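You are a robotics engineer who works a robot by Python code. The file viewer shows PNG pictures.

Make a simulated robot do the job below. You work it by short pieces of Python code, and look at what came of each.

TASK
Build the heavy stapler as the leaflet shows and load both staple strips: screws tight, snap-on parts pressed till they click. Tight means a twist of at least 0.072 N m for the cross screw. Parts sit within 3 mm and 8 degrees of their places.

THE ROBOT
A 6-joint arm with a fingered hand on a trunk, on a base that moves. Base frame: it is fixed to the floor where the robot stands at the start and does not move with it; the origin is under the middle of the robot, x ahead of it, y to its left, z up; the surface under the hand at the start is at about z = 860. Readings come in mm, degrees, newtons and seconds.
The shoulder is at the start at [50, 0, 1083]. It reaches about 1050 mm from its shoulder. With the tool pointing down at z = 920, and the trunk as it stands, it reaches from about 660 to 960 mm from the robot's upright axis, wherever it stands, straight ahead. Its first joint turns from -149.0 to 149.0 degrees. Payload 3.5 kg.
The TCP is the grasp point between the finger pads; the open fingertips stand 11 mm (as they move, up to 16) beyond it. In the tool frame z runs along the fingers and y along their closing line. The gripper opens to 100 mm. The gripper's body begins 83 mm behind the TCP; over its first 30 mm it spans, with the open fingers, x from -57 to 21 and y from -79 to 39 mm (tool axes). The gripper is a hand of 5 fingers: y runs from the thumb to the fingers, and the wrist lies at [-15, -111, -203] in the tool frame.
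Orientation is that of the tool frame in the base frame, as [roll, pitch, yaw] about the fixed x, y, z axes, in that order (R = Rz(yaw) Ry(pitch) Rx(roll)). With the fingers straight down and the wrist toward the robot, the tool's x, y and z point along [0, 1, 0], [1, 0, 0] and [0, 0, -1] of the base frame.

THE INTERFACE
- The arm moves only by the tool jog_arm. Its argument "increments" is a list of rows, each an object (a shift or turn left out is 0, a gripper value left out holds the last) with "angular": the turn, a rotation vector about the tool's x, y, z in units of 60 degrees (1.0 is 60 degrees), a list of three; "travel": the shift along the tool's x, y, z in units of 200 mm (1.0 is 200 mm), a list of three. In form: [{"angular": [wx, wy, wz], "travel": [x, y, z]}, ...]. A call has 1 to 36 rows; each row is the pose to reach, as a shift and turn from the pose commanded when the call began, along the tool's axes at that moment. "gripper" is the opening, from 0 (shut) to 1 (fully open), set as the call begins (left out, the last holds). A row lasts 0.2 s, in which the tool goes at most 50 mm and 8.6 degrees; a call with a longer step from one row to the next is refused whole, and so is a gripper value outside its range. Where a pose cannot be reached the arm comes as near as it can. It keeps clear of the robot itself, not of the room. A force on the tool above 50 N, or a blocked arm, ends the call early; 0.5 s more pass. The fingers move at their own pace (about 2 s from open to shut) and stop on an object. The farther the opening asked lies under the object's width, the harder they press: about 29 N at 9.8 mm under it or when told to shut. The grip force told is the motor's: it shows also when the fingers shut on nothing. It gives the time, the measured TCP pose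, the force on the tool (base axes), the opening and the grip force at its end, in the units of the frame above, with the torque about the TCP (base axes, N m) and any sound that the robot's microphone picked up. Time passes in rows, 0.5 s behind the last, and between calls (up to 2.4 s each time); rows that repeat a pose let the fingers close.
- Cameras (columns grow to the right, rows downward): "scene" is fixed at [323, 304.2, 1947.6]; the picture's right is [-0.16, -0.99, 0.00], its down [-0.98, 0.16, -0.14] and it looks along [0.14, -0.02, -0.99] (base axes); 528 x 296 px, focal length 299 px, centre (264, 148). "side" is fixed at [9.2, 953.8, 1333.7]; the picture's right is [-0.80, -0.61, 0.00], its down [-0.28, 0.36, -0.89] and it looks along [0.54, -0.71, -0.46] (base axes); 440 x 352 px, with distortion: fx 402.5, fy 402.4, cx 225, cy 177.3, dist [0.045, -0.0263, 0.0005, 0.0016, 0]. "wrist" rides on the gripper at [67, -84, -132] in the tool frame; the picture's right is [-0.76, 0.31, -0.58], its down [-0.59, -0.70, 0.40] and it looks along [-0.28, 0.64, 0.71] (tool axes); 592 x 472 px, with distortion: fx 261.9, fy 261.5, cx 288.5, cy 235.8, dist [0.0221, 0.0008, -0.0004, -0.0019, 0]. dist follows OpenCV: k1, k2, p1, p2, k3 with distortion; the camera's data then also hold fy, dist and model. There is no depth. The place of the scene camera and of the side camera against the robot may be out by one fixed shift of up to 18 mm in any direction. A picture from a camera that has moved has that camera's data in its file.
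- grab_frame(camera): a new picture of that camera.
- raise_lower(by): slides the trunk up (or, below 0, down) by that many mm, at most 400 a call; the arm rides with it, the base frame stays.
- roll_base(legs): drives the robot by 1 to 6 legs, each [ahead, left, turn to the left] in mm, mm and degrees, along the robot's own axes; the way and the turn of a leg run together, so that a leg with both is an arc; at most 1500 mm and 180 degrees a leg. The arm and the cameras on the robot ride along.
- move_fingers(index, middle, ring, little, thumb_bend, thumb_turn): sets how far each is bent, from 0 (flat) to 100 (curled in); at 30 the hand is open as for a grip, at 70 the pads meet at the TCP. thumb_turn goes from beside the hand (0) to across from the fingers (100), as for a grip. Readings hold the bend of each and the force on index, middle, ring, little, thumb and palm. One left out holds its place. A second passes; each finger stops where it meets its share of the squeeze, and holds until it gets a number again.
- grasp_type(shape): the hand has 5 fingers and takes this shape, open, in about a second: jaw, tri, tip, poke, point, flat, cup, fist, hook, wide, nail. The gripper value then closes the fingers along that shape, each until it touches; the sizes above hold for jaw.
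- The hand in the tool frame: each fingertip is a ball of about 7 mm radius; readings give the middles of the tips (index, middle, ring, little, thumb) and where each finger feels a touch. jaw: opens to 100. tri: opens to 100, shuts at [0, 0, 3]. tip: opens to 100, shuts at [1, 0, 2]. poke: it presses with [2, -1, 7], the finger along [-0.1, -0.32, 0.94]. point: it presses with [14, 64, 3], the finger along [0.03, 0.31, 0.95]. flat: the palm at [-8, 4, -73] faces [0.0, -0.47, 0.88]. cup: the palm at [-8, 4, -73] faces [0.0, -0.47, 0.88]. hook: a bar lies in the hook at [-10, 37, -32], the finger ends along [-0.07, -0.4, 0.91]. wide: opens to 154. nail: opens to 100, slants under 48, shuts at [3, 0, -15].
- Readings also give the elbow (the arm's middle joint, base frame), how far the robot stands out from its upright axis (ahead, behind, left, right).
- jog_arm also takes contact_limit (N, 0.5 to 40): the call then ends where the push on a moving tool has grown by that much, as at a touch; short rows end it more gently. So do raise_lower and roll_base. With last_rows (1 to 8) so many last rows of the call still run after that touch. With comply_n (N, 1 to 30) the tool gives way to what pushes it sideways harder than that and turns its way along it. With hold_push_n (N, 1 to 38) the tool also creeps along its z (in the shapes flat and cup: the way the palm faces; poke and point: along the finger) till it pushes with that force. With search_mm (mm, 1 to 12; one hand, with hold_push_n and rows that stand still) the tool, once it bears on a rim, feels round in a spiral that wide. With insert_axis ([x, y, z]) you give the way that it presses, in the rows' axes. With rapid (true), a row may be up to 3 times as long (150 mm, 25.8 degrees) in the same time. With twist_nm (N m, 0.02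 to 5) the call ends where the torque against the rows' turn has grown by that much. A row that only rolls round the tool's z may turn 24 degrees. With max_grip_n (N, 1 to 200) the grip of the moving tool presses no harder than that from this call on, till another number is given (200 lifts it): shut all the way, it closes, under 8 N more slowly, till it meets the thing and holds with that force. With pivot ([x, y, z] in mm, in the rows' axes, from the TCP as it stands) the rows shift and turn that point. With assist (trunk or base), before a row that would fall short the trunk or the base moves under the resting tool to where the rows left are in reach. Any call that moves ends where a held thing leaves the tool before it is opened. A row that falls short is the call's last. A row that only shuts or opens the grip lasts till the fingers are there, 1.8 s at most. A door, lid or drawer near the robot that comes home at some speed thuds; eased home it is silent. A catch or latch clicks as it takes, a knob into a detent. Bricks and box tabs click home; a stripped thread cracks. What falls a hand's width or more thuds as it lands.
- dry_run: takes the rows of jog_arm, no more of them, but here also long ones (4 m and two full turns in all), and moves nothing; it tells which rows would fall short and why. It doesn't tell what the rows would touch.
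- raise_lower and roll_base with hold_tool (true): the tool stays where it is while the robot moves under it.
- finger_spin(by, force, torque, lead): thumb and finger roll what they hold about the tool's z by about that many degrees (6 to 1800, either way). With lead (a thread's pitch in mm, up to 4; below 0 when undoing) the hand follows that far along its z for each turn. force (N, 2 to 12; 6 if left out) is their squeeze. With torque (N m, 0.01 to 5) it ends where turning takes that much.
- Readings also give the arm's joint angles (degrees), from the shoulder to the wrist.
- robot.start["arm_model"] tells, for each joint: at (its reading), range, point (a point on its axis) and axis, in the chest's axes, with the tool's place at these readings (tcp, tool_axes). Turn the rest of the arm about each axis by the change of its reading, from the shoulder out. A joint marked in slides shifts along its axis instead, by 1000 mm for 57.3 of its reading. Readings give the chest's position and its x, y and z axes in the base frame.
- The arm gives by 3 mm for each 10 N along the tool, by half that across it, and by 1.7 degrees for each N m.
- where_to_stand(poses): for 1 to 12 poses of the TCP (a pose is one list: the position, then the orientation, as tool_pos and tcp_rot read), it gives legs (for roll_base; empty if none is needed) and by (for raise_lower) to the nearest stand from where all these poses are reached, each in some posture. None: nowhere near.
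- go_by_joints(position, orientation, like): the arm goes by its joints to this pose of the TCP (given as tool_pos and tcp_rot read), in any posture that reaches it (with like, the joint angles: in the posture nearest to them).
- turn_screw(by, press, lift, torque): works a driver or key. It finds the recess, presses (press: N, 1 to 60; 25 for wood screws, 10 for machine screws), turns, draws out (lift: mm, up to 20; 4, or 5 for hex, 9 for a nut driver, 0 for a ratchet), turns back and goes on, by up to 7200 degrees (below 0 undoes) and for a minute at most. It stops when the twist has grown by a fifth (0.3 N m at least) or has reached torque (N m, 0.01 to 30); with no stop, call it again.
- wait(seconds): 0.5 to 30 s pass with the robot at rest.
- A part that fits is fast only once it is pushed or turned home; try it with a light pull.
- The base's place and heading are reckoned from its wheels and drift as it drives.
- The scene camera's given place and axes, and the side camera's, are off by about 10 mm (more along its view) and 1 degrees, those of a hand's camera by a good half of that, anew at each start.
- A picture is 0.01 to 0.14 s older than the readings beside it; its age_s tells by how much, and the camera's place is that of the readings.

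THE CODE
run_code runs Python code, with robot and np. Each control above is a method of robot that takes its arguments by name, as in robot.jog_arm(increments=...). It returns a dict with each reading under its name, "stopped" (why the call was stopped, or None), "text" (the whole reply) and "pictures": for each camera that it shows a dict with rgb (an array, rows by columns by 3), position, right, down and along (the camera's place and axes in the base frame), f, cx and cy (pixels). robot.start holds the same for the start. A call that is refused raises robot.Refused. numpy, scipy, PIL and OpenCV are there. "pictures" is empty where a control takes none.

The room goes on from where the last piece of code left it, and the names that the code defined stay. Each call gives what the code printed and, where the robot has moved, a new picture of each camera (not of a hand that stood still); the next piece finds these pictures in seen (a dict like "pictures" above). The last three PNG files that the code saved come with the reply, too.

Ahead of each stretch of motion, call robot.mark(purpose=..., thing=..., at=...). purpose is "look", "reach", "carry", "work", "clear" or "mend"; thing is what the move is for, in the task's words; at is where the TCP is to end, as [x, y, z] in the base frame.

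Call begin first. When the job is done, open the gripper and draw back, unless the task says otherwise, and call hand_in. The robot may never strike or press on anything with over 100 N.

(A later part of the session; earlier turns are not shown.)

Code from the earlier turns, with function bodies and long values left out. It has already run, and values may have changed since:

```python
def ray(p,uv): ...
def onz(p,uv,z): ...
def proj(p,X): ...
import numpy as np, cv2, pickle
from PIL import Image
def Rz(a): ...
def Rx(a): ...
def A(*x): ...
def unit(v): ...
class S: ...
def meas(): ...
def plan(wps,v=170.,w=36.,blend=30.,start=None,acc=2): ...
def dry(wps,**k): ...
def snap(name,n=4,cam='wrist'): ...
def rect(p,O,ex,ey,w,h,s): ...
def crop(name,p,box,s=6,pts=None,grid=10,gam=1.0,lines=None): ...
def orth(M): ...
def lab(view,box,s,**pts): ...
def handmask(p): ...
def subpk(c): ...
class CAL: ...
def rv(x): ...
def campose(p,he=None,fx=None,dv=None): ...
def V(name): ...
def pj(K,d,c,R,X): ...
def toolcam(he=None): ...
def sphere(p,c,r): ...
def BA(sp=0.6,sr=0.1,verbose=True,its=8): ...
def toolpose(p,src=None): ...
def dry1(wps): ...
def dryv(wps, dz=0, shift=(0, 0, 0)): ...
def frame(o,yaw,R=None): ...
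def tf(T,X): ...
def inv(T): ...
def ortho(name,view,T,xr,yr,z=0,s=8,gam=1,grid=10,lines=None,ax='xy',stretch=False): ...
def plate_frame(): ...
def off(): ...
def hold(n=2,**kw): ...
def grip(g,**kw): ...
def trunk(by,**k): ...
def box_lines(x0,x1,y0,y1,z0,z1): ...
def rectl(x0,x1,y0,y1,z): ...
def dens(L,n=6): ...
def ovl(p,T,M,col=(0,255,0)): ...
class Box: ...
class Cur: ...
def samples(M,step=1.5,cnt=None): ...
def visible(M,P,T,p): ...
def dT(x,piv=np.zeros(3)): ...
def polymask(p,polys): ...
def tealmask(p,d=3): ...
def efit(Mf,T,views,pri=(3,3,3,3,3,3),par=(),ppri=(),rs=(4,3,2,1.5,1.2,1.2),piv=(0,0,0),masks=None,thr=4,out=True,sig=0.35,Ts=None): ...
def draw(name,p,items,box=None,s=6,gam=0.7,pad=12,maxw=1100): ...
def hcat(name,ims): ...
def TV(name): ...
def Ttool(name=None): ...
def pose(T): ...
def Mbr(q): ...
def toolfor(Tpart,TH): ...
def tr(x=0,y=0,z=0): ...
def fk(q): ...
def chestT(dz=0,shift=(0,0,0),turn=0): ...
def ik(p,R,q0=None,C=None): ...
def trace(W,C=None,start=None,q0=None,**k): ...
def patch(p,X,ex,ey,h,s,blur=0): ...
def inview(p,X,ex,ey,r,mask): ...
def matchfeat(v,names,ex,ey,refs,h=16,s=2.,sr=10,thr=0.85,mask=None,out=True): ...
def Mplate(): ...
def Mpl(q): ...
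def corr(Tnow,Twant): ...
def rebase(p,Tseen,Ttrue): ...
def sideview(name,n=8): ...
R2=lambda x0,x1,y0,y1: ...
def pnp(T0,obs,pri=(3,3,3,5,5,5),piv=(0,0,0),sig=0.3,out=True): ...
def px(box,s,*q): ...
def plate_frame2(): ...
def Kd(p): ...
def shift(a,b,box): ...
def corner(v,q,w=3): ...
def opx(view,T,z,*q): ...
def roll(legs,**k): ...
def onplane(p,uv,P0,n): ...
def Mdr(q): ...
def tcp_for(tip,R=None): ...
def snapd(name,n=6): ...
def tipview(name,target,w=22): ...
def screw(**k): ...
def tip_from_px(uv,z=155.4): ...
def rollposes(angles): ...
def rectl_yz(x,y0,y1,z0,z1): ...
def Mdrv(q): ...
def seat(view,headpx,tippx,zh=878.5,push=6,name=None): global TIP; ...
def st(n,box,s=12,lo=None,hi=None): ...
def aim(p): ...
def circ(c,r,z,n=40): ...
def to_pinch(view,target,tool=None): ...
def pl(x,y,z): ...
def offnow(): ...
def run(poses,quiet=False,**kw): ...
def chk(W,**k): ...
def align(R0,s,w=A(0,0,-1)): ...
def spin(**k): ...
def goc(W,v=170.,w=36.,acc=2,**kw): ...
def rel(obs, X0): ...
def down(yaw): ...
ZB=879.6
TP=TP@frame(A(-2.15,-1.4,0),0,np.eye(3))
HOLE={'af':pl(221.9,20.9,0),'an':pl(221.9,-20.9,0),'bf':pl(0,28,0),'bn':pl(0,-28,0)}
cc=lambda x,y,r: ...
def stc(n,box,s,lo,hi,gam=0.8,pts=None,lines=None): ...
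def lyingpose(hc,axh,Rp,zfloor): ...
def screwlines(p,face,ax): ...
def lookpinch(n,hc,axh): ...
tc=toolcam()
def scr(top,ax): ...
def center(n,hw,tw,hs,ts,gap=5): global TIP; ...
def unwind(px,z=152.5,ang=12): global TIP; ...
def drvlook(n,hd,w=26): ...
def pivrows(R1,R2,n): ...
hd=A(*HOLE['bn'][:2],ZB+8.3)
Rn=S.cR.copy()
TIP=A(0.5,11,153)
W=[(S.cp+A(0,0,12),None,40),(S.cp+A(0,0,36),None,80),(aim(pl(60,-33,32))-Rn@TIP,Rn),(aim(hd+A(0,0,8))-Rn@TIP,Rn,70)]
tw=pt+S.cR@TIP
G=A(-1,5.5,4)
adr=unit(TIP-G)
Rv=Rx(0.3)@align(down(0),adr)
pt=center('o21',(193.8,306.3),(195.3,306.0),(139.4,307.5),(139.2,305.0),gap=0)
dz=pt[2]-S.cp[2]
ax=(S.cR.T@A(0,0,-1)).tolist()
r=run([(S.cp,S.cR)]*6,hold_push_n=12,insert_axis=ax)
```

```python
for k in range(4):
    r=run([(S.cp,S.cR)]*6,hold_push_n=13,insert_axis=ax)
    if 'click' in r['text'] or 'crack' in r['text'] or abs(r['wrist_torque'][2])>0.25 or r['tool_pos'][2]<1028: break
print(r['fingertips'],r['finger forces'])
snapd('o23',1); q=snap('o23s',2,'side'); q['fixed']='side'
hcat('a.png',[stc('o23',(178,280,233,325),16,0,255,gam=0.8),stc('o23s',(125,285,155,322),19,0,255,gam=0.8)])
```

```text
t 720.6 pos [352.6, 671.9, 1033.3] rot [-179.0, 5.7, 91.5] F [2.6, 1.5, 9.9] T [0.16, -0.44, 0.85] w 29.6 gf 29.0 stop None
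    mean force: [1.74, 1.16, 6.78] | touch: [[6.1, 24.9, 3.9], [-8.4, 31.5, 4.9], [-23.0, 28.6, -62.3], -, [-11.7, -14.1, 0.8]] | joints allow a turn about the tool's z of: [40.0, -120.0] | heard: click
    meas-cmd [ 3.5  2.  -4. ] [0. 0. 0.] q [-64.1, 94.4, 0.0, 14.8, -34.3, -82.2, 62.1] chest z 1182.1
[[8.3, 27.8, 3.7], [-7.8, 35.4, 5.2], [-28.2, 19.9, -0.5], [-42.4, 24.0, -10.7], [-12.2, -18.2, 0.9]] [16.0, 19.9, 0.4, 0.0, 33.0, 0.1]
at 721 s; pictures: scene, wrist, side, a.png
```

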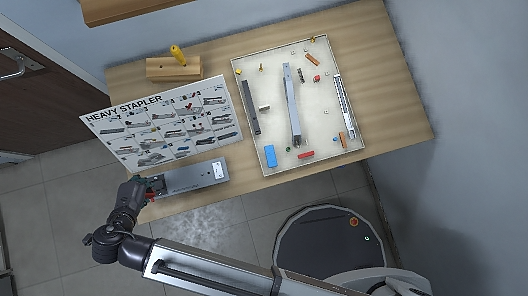

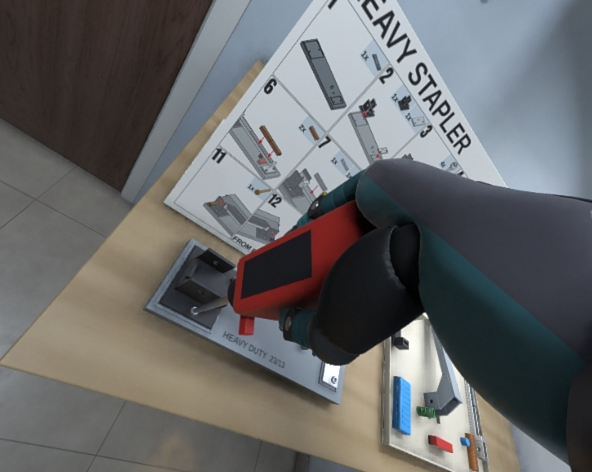

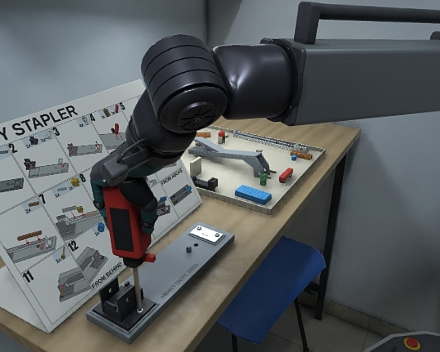

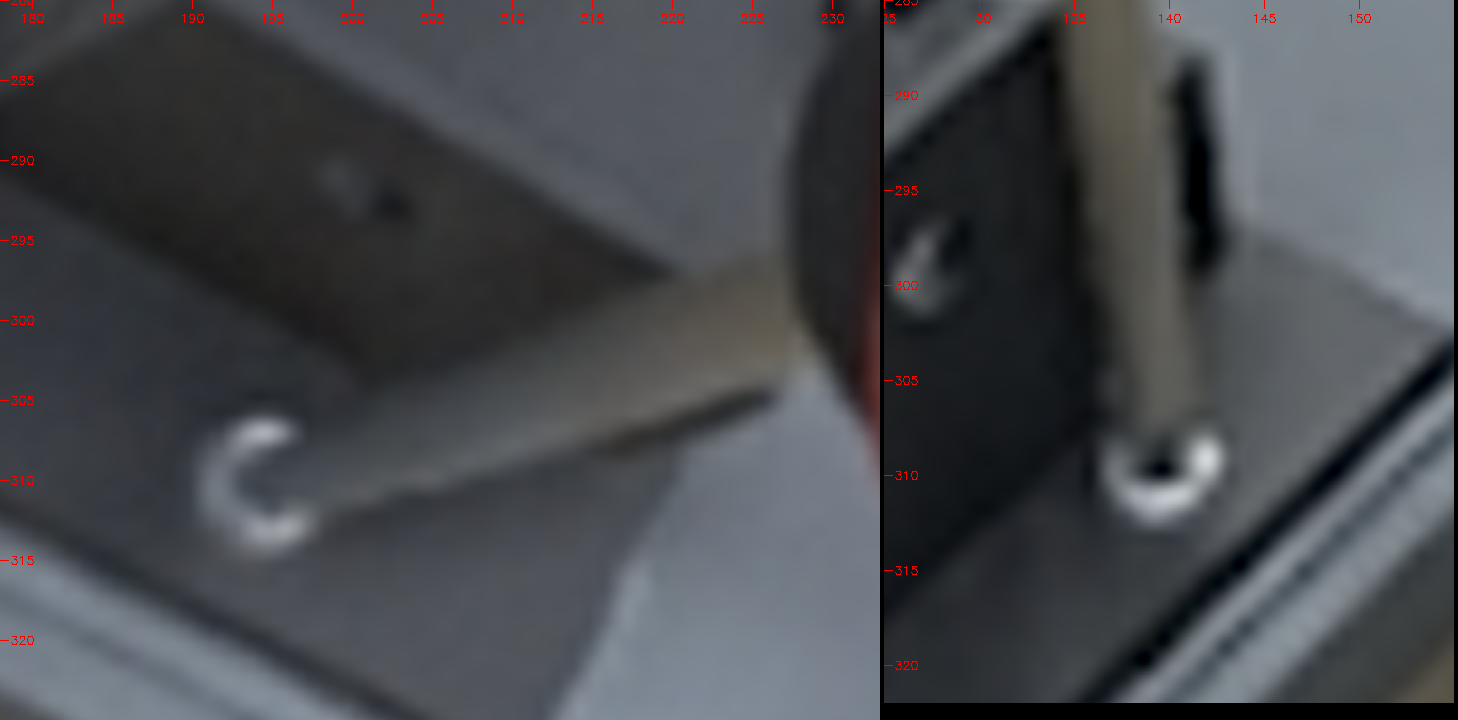

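```python
robot.mark(purpose='clear',thing='near bracket cross screw',at=(meas()[0]+A(0,0,50)).tolist())
TIP=tip_from_px((194.7,310.2),150.5); t=S.cp+S.cR@TIP; R0_=S.cR.copy(); print(TIP)
r=run([(t+A(0,0,h_)-Rz(a)@R0_@TIP,Rz(a)@R0_) for a,h_ in((5,2),(10,3),(14,3.5),(16,4),(16,8),(16,14),(16,24))]); print(r['fingertips'],r['finger forces'])
snapd('o24',6); q=snap('o24s',8,'side'); q['fixed']='side'
u=proj(V('o24'),hd).astype(int)
hcat('a.png',[stc('o24',(u[0]-15,u[1]-30,u[0]+45,u[1]+18),15,0,255,gam=0.8),stc('o24s',(122,275,158,322),15,0,255,gam=0.8),stc('o20s',(122,275,158,322),15,0,255,gam=0.8)])
```

```text
[ 13.29   6.66 150.5 ]
t 722.6 pos [350.4, 669.5, 1051.6] rot [-178.0, 5.7, 106.4] F [0.5, 0.0, -3.2] T [-0.03, 0.01, 0.02] w 26.3 gf 28.8 stop None
    touch: [[4.5, 26.9, 3.9], [-10.0, 20.6, 5.7], -, -, [14.5, -13.7, 1.7]] | joints allow a turn about the tool's z of: [50.0, -100.0]
    meas-cmd [ 1.59  0.79 -9.7 ] [-0.29  0.95 -1.2 ] q [-62.8, 96.2, 0.0, 13.6, -29.1, -75.8, 47.0] chest z 1184.1
[[1.8, 30.0, 3.0], [-12.6, 23.9, 4.4], [-28.2, 19.9, -0.5], [-42.4, 24.0, -10.7], [17.2, -18.8, 2.4]] [21.6, 6.2, 0.0, 0.0, 27.8, 0.1]
at 723 s; pictures: scene, wrist, side, a.png
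```

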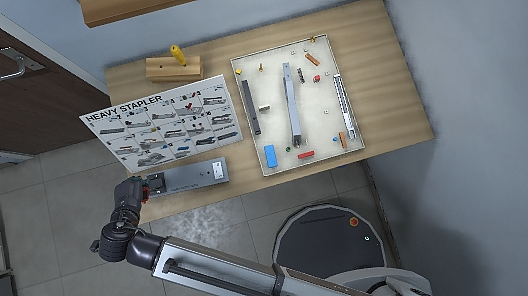

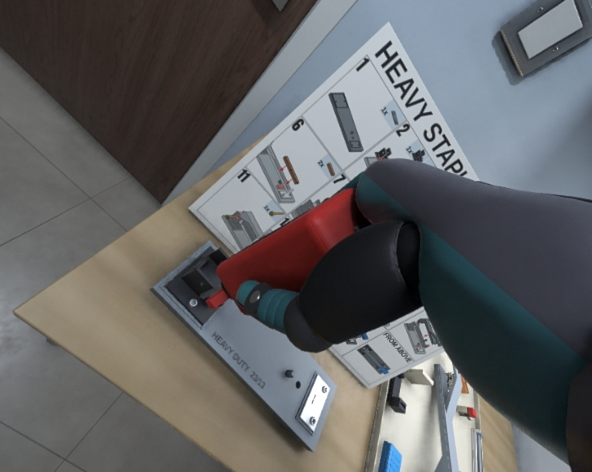

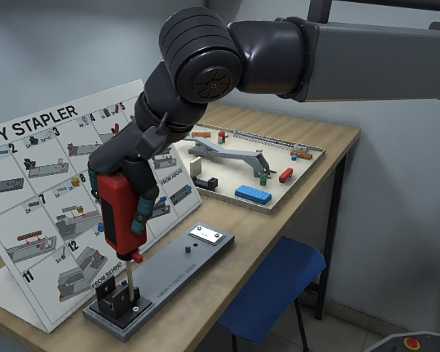

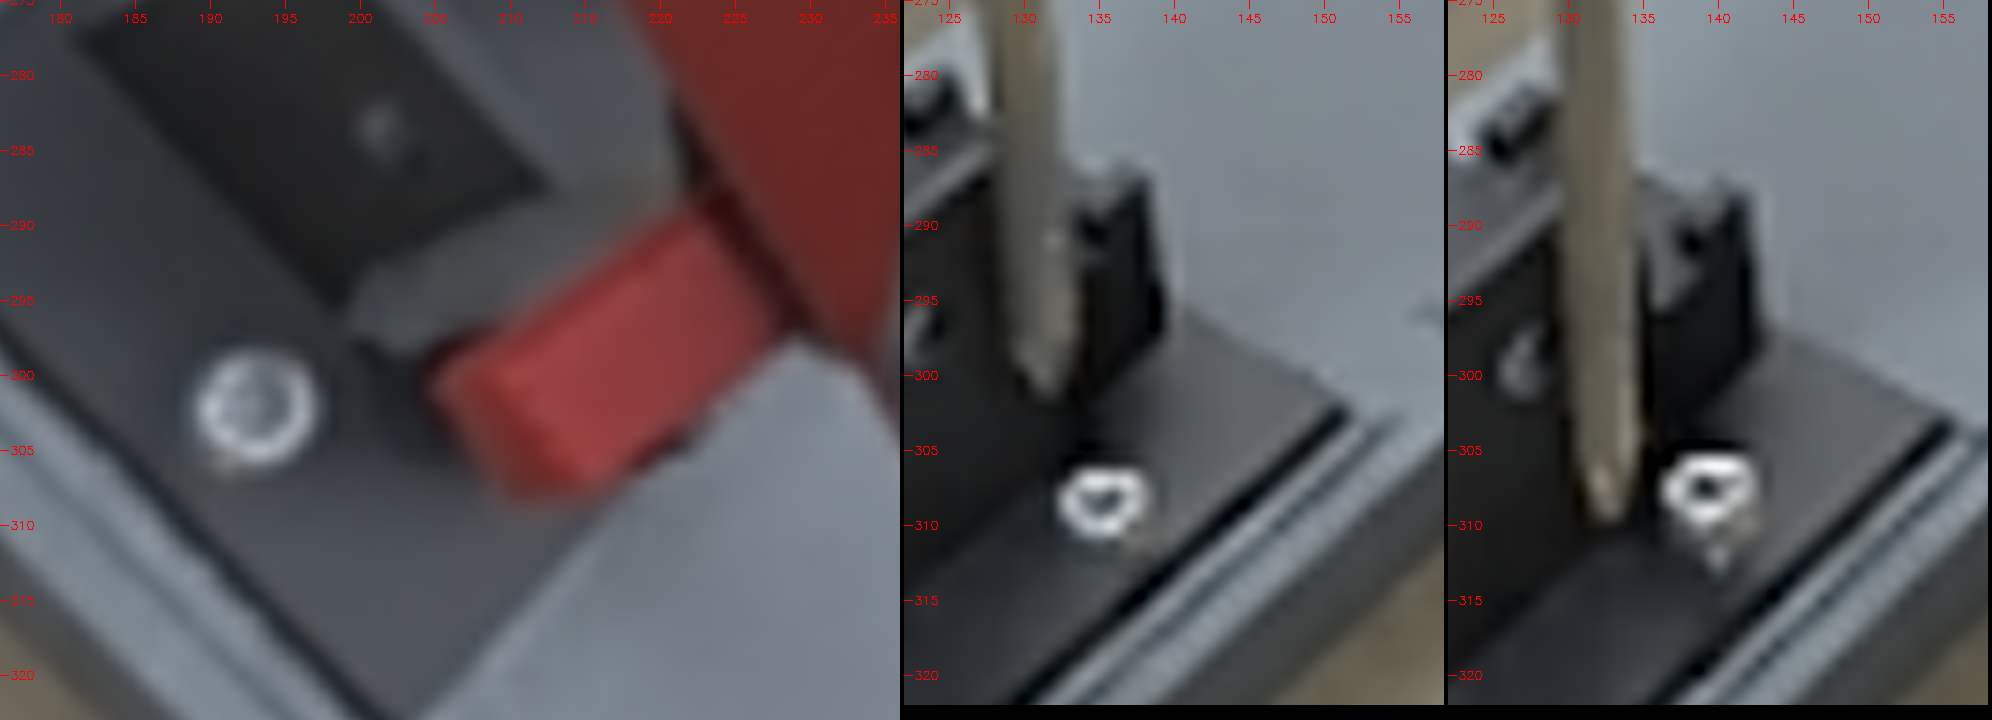

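```python
a=ortho(None,'o24',TP,(-45,45),(-50,45),z=3.2,s=7,gam=0.6,grid=10); b_=ortho(None,'o24',TP,(140,255),(-50,45),z=4,s=7,grid=10,gam=1.3)
a2=ortho(None,'o21',TP,(-45,45),(-50,45),z=3.2,s=7,gam=0.6,grid=10); b2=ortho(None,'o21',TP,(140,255),(-50,45),z=4,s=7,grid=10,gam=1.3)
Image.fromarray(np.vstack([np.hstack([a,b_]),np.hstack([a2,b2])])).save('a.png')
hcat('b.png',[stc('o24s',(110,245,150,315),14,0,255,gam=0.8),stc('o24',(185,270,235,315),20,0,255,gam=0.7)])
```

```text
at 723 s; pictures: a.png, b.png
```

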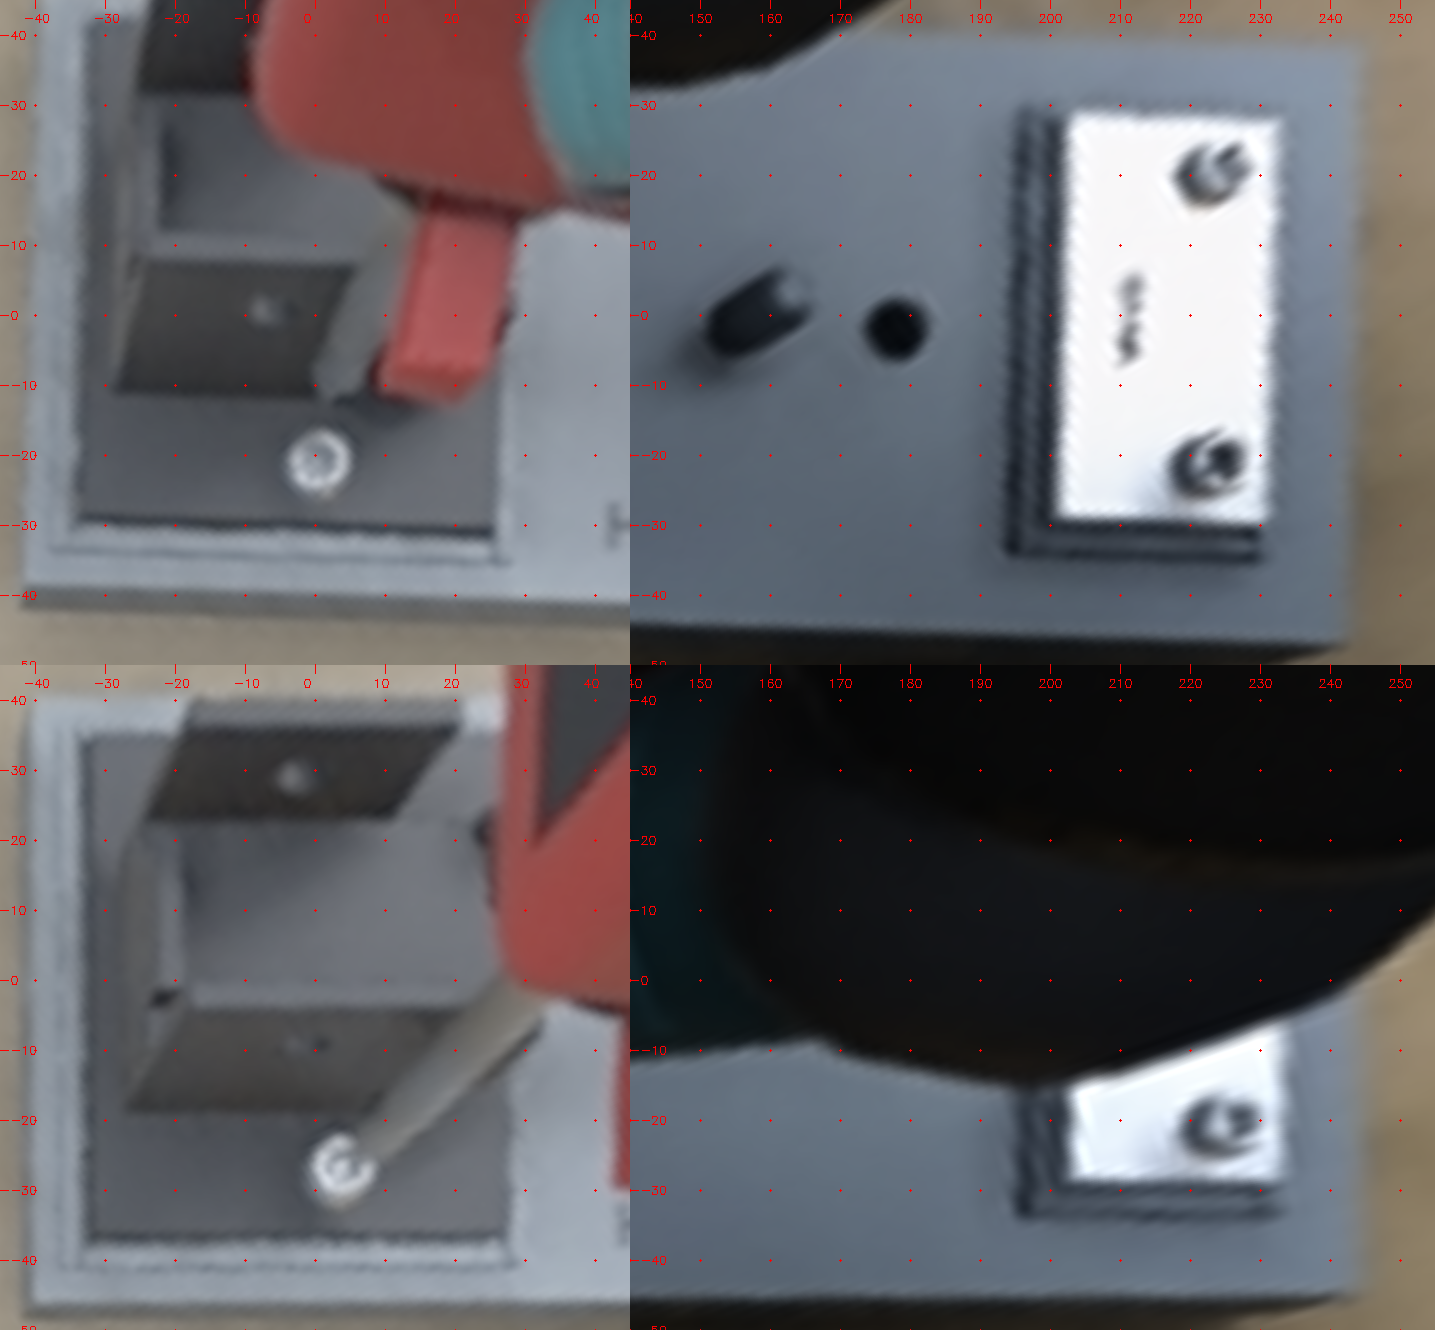

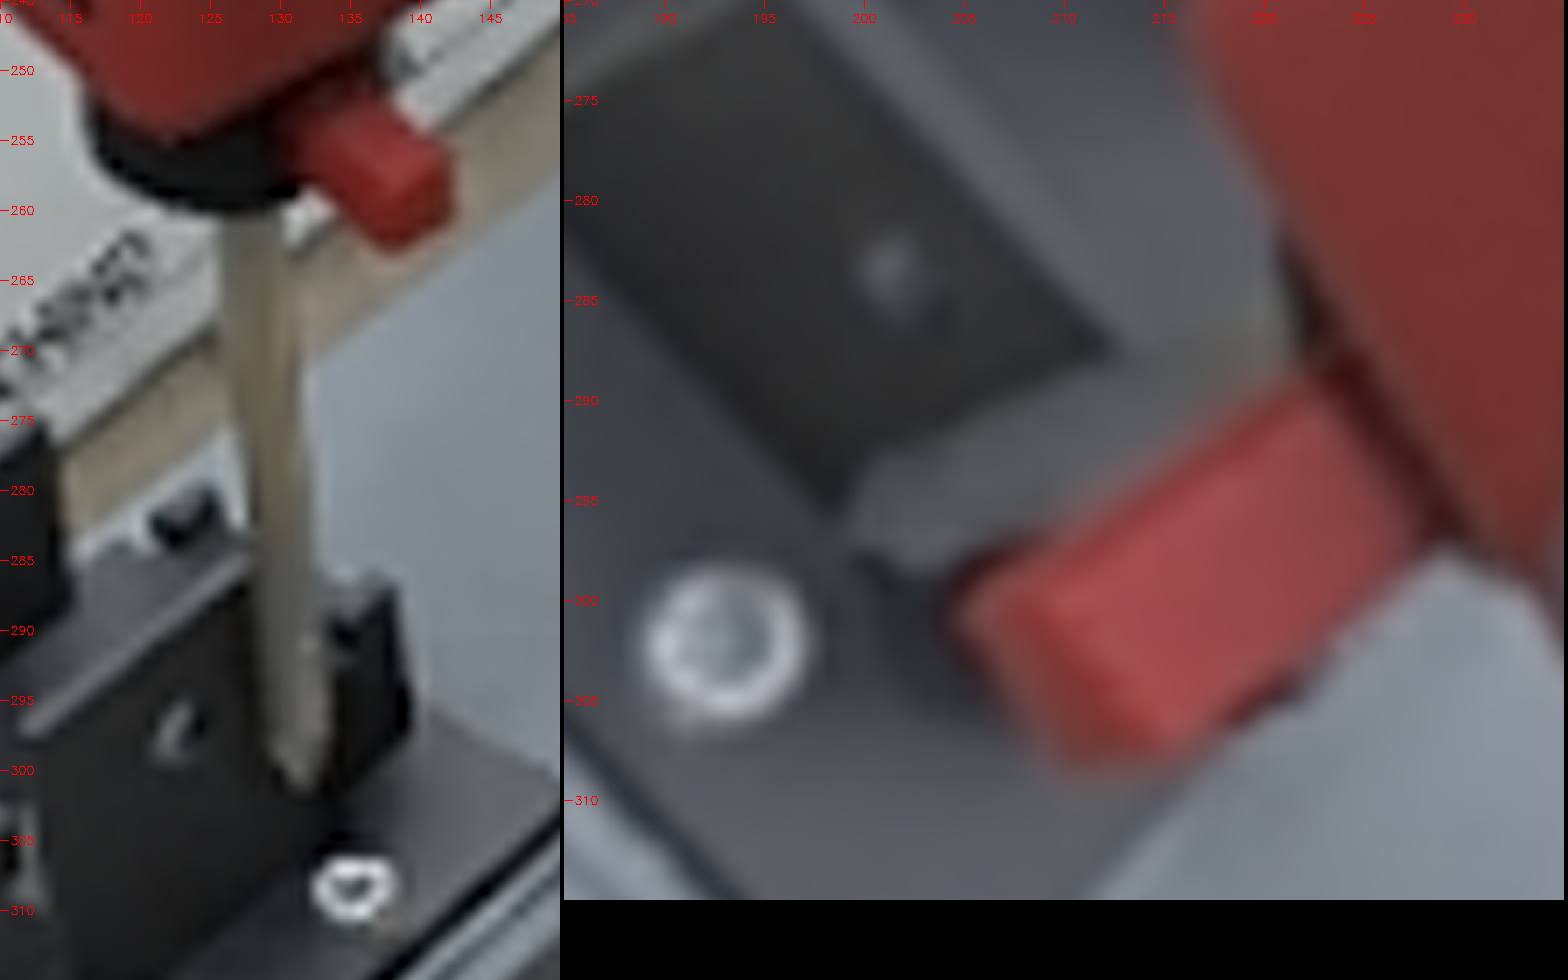

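```python
TP=TP@frame(A(-0.5,7.1,0),-2.1); ex,ey=TP[:3,0],TP[:3,1]
HOLE={'af':pl(221.9,20.9,0),'an':pl(221.9,-20.9,0),'bf':pl(0,28,0),'bn':pl(0,-28,0)}
def axis2(o1,o2):
    n=[np.cross(*ray(v,[a,b])) for v,a,b in(o1,o2)]; a=unit(np.cross(*n)); return a*np.sign(-a[2])
hd=A(*HOLE['bn'][:2],ZB+3.4)
pt=center('o24',(193,302),(199.3,296.8),(135.2,308.4),(131.7,301.6))
aw=axis2((V('o24'),(199.3,296.8),(220,286.5)),(V('o24s'),(127.7,261),(131.5,301.3))); Tt=Ttool('o24'); adr=Tt[:3,:3].T@aw; print(aw,adr,TIP-150*adr)
hd=A(*HOLE['bf'][:2],ZB+8.3); OFF=A(2.0,1.5,-5.0)
Rv=Rx(0.3)@align(down(78),adr); Rh=Rx(0.3)@align(down(50),adr); Rq=align(down(30),adr)
W=[(aim(pl(0,-30,40))-S.cR@TIP,None,70),(aim(pl(2,-28,62))-Rq@TIP,Rq),(aim(pl(3,28,62))-Rh@TIP,Rh),(aim(pl(1,31,40))-Rv@TIP,Rv),(aim(hd+ey*1.5+A(0,0,9))-Rv@TIP,Rv,50)]
trace(W,v=110,q0=np.array(S.last['joint angles'])); print(chk(W,v=110))
for p_,R_ in plan(W,v=110): print(tf(inv(TP),p_+OFF+R_@TIP).round(),end=' ')
```

```text
d [ -3.95  -1.64 -12.39] [array([ 0. , -0.1]), array([0., 0.])] TIP [ 15.78  22.71 155.3 ]
[ 0.16 -0.09 -0.98] [-0.03  0.16  0.99] [20.93 -1.78  7.41]
n 15 min [-63.1  96.8   0.   13.  -29.5 -75.8 -30.5] max [-47.9 100.6   0.   17.5  15.8 -72.1  46. ] end [-48.   96.8   0.   17.4  15.8 -73.4 -30.5] bad []
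True
[ -1. -25.  27.] [ -1. -28.  34.] [ -0. -30.  44.] [  1. -29.  53.] [  2. -22.  60.] [ 2. -8. 62.] [ 3. 11. 62.] [ 3. 23. 60.] [ 2. 27. 56.] [ 2. 28. 50.] [ 1. 29. 45.] [ 1. 29. 38.] [ 1. 29. 30.] [ 0. 28. 23.] [ 0. 28. 21.]
at 723 s; pictures: none, as the robot has not moved
```

```python
G=A(6.5,4.5,4); adr=unit(TIP-G)
Rv=Rx(0.3)@align(down(78),adr); Rh=Rx(0.3)@align(down(50),adr); Rq=align(down(30),adr)
W=[(aim(pl(0,-30,40))-S.cR@TIP,None,70),(aim(pl(2,-28,62))-Rq@TIP,Rq),(aim(pl(3,28,62))-Rh@TIP,Rh),(aim(pl(1,31,40))-Rv@TIP,Rv),(aim(hd+ey*1.5+A(0,0,10))-Rv@TIP,Rv,50)]
robot.mark(purpose='reach',thing='far bracket cross screw',at=(hd+A(0,0,160)).tolist())
r=goc(W,v=110); print(r['fingertips'],r['finger forces'])
drvlook('o25',hd)
```

```text
t 725.7 pos [428.6, 669.7, 1049.4] rot [-172.7, 2.1, 166.6] F [0.4, -0.5, -2.7] T [0.02, 0.01, 0.02] w 28.6 gf 29.1 stop None
    touch: [[6.5, 26.7, 3.4], [-11.0, 28.4, 5.3], -, -, [-2.5, -15.7, 3.3]] | joints allow a turn about the tool's z of: [90.0, -30.0]
    meas-cmd [  4.25  -0.32 -11.04] [-0.42  1.45 -1.63] q [-49.4, 96.3, 0.0, 15.9, 12.3, -68.8, -29.2] chest z 1182.3
[[5.8, 31.2, 4.3], [-9.4, 32.5, 4.7], [-28.2, 19.9, -0.5], [-42.4, 24.0, -10.7], [-1.9, -19.0, 3.2]] [17.5, 12.7, 0.0, 0.0, 30.0, 0.0]
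tip-head [-0.33 -2.69  4.36] head px [199.27 294.9 ] [108.61 293.32]
at 726 s; pictures: scene, wrist, side, a.png
```

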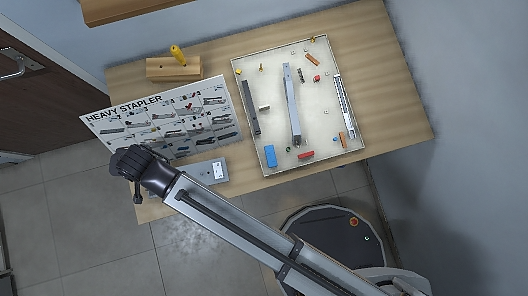

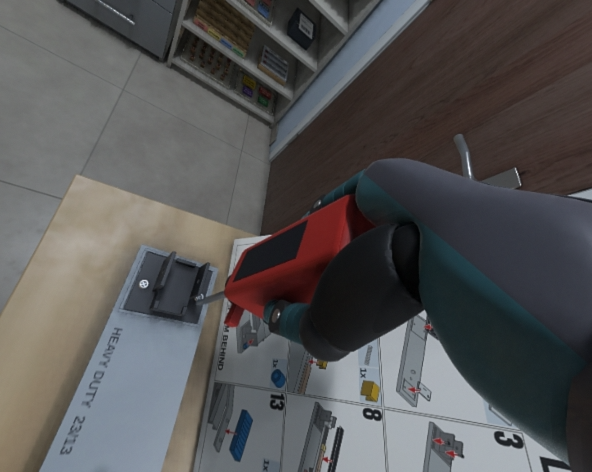

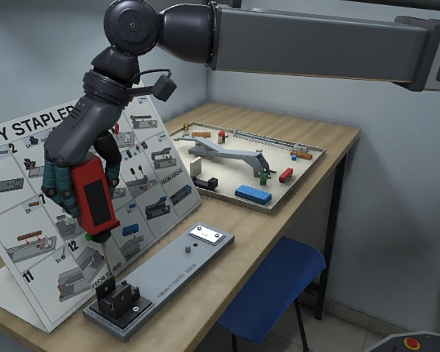

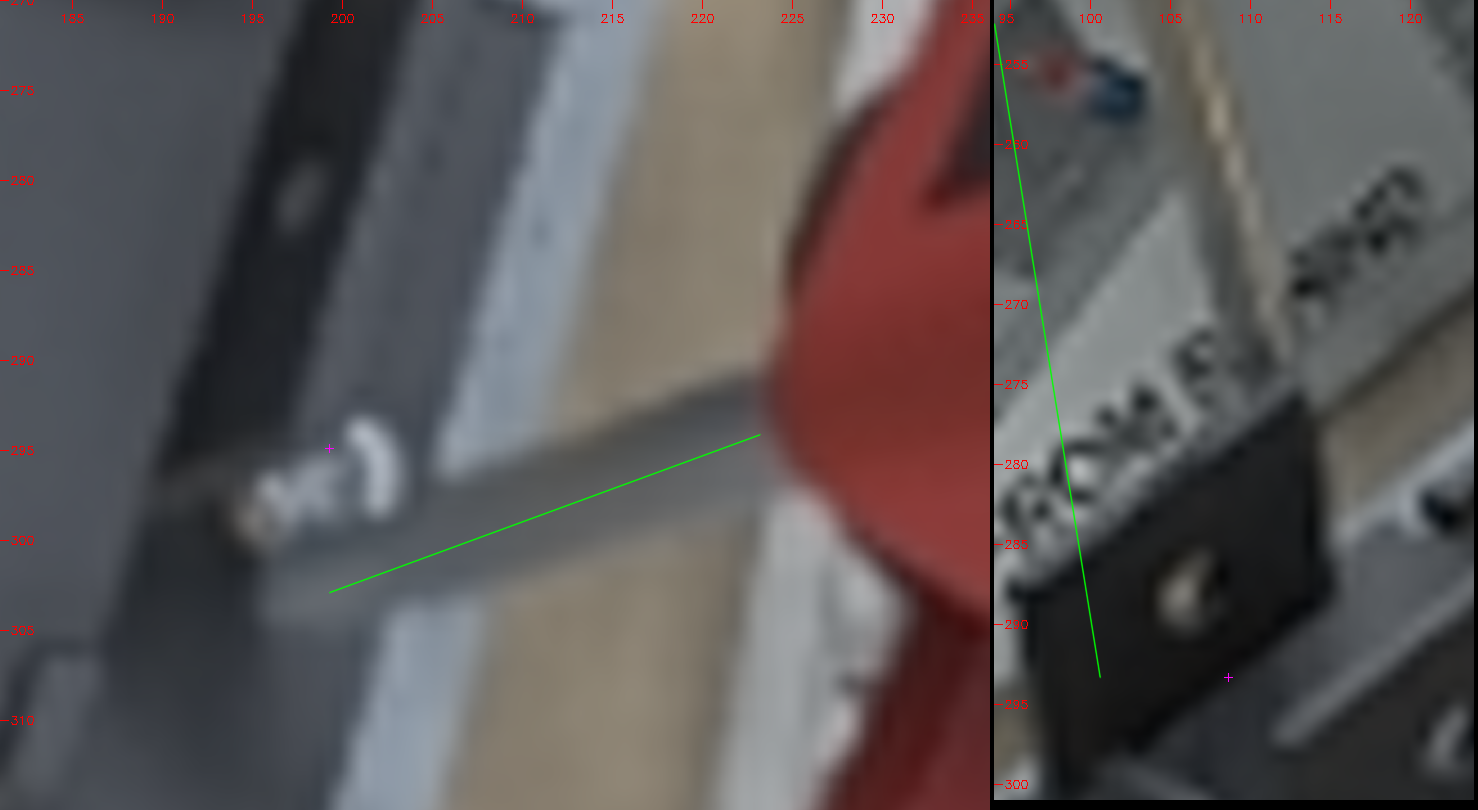

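```python
def tipL(uv,L=150.3):
    c=np.array(tc['position']); v=ray(tc,uv)[0]; b=v@(c-G); return c+(-b+np.sqrt(b*b-((c-G)@(c-G)-L*L)))*v
G=A(-1,6,4); TIP=tipL((195.3,303.3)); Tt=Ttool('o25'); tw=tf(Tt,TIP); h=onz(V('o25'),(199.2,297),hd[2]); print(TIP,h-tw,tf(inv(TP),tw))
print('side check',proj(V('o25s'),[tf(Tt,G+(TIP-G)*f) for f in(0.6,0.8)]))
adr=unit(TIP-G); Rm_=meas()[1]; Rv=align(Rm_,adr); dR=Rv@Rm_.T; Rc_=dR@S.cR
t=S.cp+S.cR@TIP+(h-tw)+A(0,0,5)
r=goc([(S.cp+A(0,0,2),None),(t-Rc_@TIP,Rc_)],v=30,acc=1); print(r['fingertips'],r['finger forces'])
drvlook('o26',hd)
```

```text
[ 16.09  13.85 153.12] [ 3.46  8.74 -7.62] [10.71 24.66 19.15]
side check [[106.11 255.16]
 [110.58 271.07]]
t 726.8 pos [416.0, 671.3, 1046.7] rot [-177.1, 6.9, 166.1] F [-0.5, -1.2, -3.2] T [-0.02, 0.0, 0.05] w 28.6 gf 29.4 stop None
    touch: [[6.1, 26.9, 3.8], [-10.7, 27.3, 6.0], -, -, [-2.0, -14.8, 3.1]] | joints allow a turn about the tool's z of: [110.0, -50.0]
    meas-cmd [  2.51   0.96 -11.06] [-0.25  1.15 -1.74] q [-50.8, 95.8, 0.0, 14.3, 9.7, -62.4, -29.2] chest z 1182.3
[[5.8, 31.2, 4.3], [-9.4, 32.5, 4.7], [-28.2, 19.9, -0.5], [-42.4, 24.0, -10.7], [-1.9, -19.0, 3.2]] [17.4, 12.7, 0.0, 0.1, 30.2, 0.1]
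tip-head [ 0.23 -1.53  4.5 ] head px [193.89 302.29] [108.61 293.32]
at 727 s; pictures: scene, wrist, side, a.png
```

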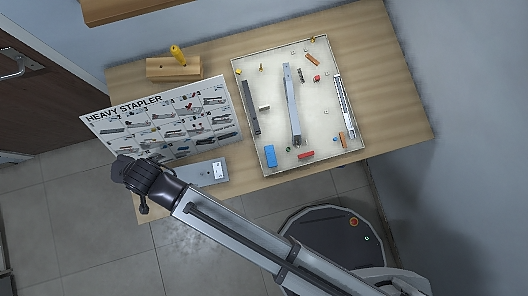

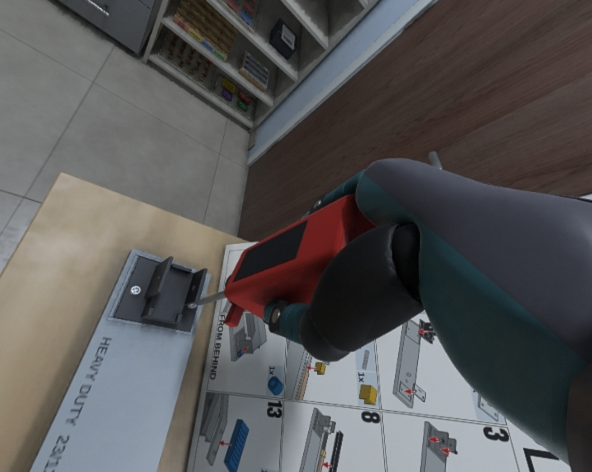

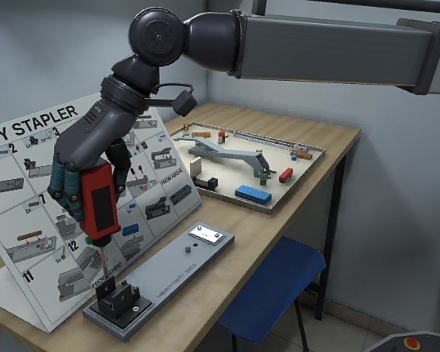

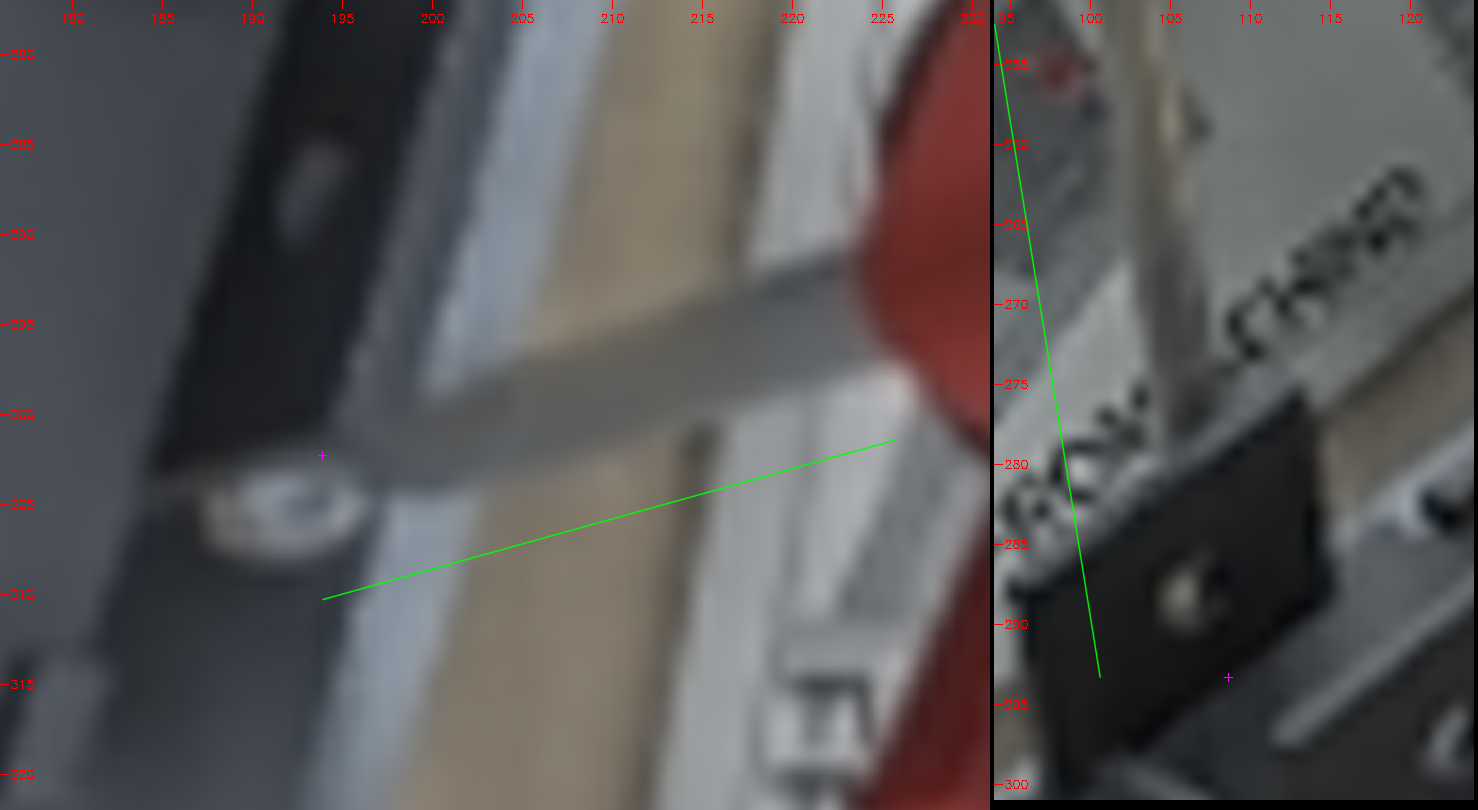

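```python
print(proj(V('o26s'),[pl(3.7,15.7,46.8),pl(-29.75,15.7,46.8),pl(-13,15.7,33.5),pl(0,-28,6.6)]))
robot.mark(purpose='work',thing='far bracket cross screw',at=(meas()[0]-A(0,0,12)).tolist())
pt=S.cp+A(-0.5,-0.4,0)
r=run([(pt+A(0,0,-k),S.cR) for k in np.arange(1.2,12,1.2)],contact_limit=3)
drvlook('o27',hd)
```

```text
[[113.33 277.28]
 [ 95.42 290.58]
 [105.72 290.69]
 [135.1  311.12]]
t 729.1 pos [414.9, 669.6, 1040.8] rot [-177.1, 6.9, 166.1] F [0.0, 0.2, -2.2] T [0.01, 0.0, -0.06] w 28.5 gf 29.2 stop stopped in row 9: the force on the tool changed by as much as was asked; the commanded pose now lies on the row's line, as far along as the tool got
    touch: [[6.3, 27.1, 3.8], [-10.7, 27.7, 5.7], -, -, [-0.9, -15.1, 2.7]] | joints allow a turn about the tool's z of: [110.0, -50.0] | stopped in row 9: the force on the tool changed by as much as was asked; the commanded pose now lies on the row's line, as far along as the tool got
    meas-cmd [ 2.   1.5 -5. ] [0. 0. 0.] q [-50.9, 95.3, 0.0, 14.2, 9.7, -61.9, -29.2] chest z 1182.3
tip-head [-0.63 -2.87 -1.55] head px [197.39 300.65] [108.61 293.32]
at 729 s; pictures: scene, wrist, side, a.png
```

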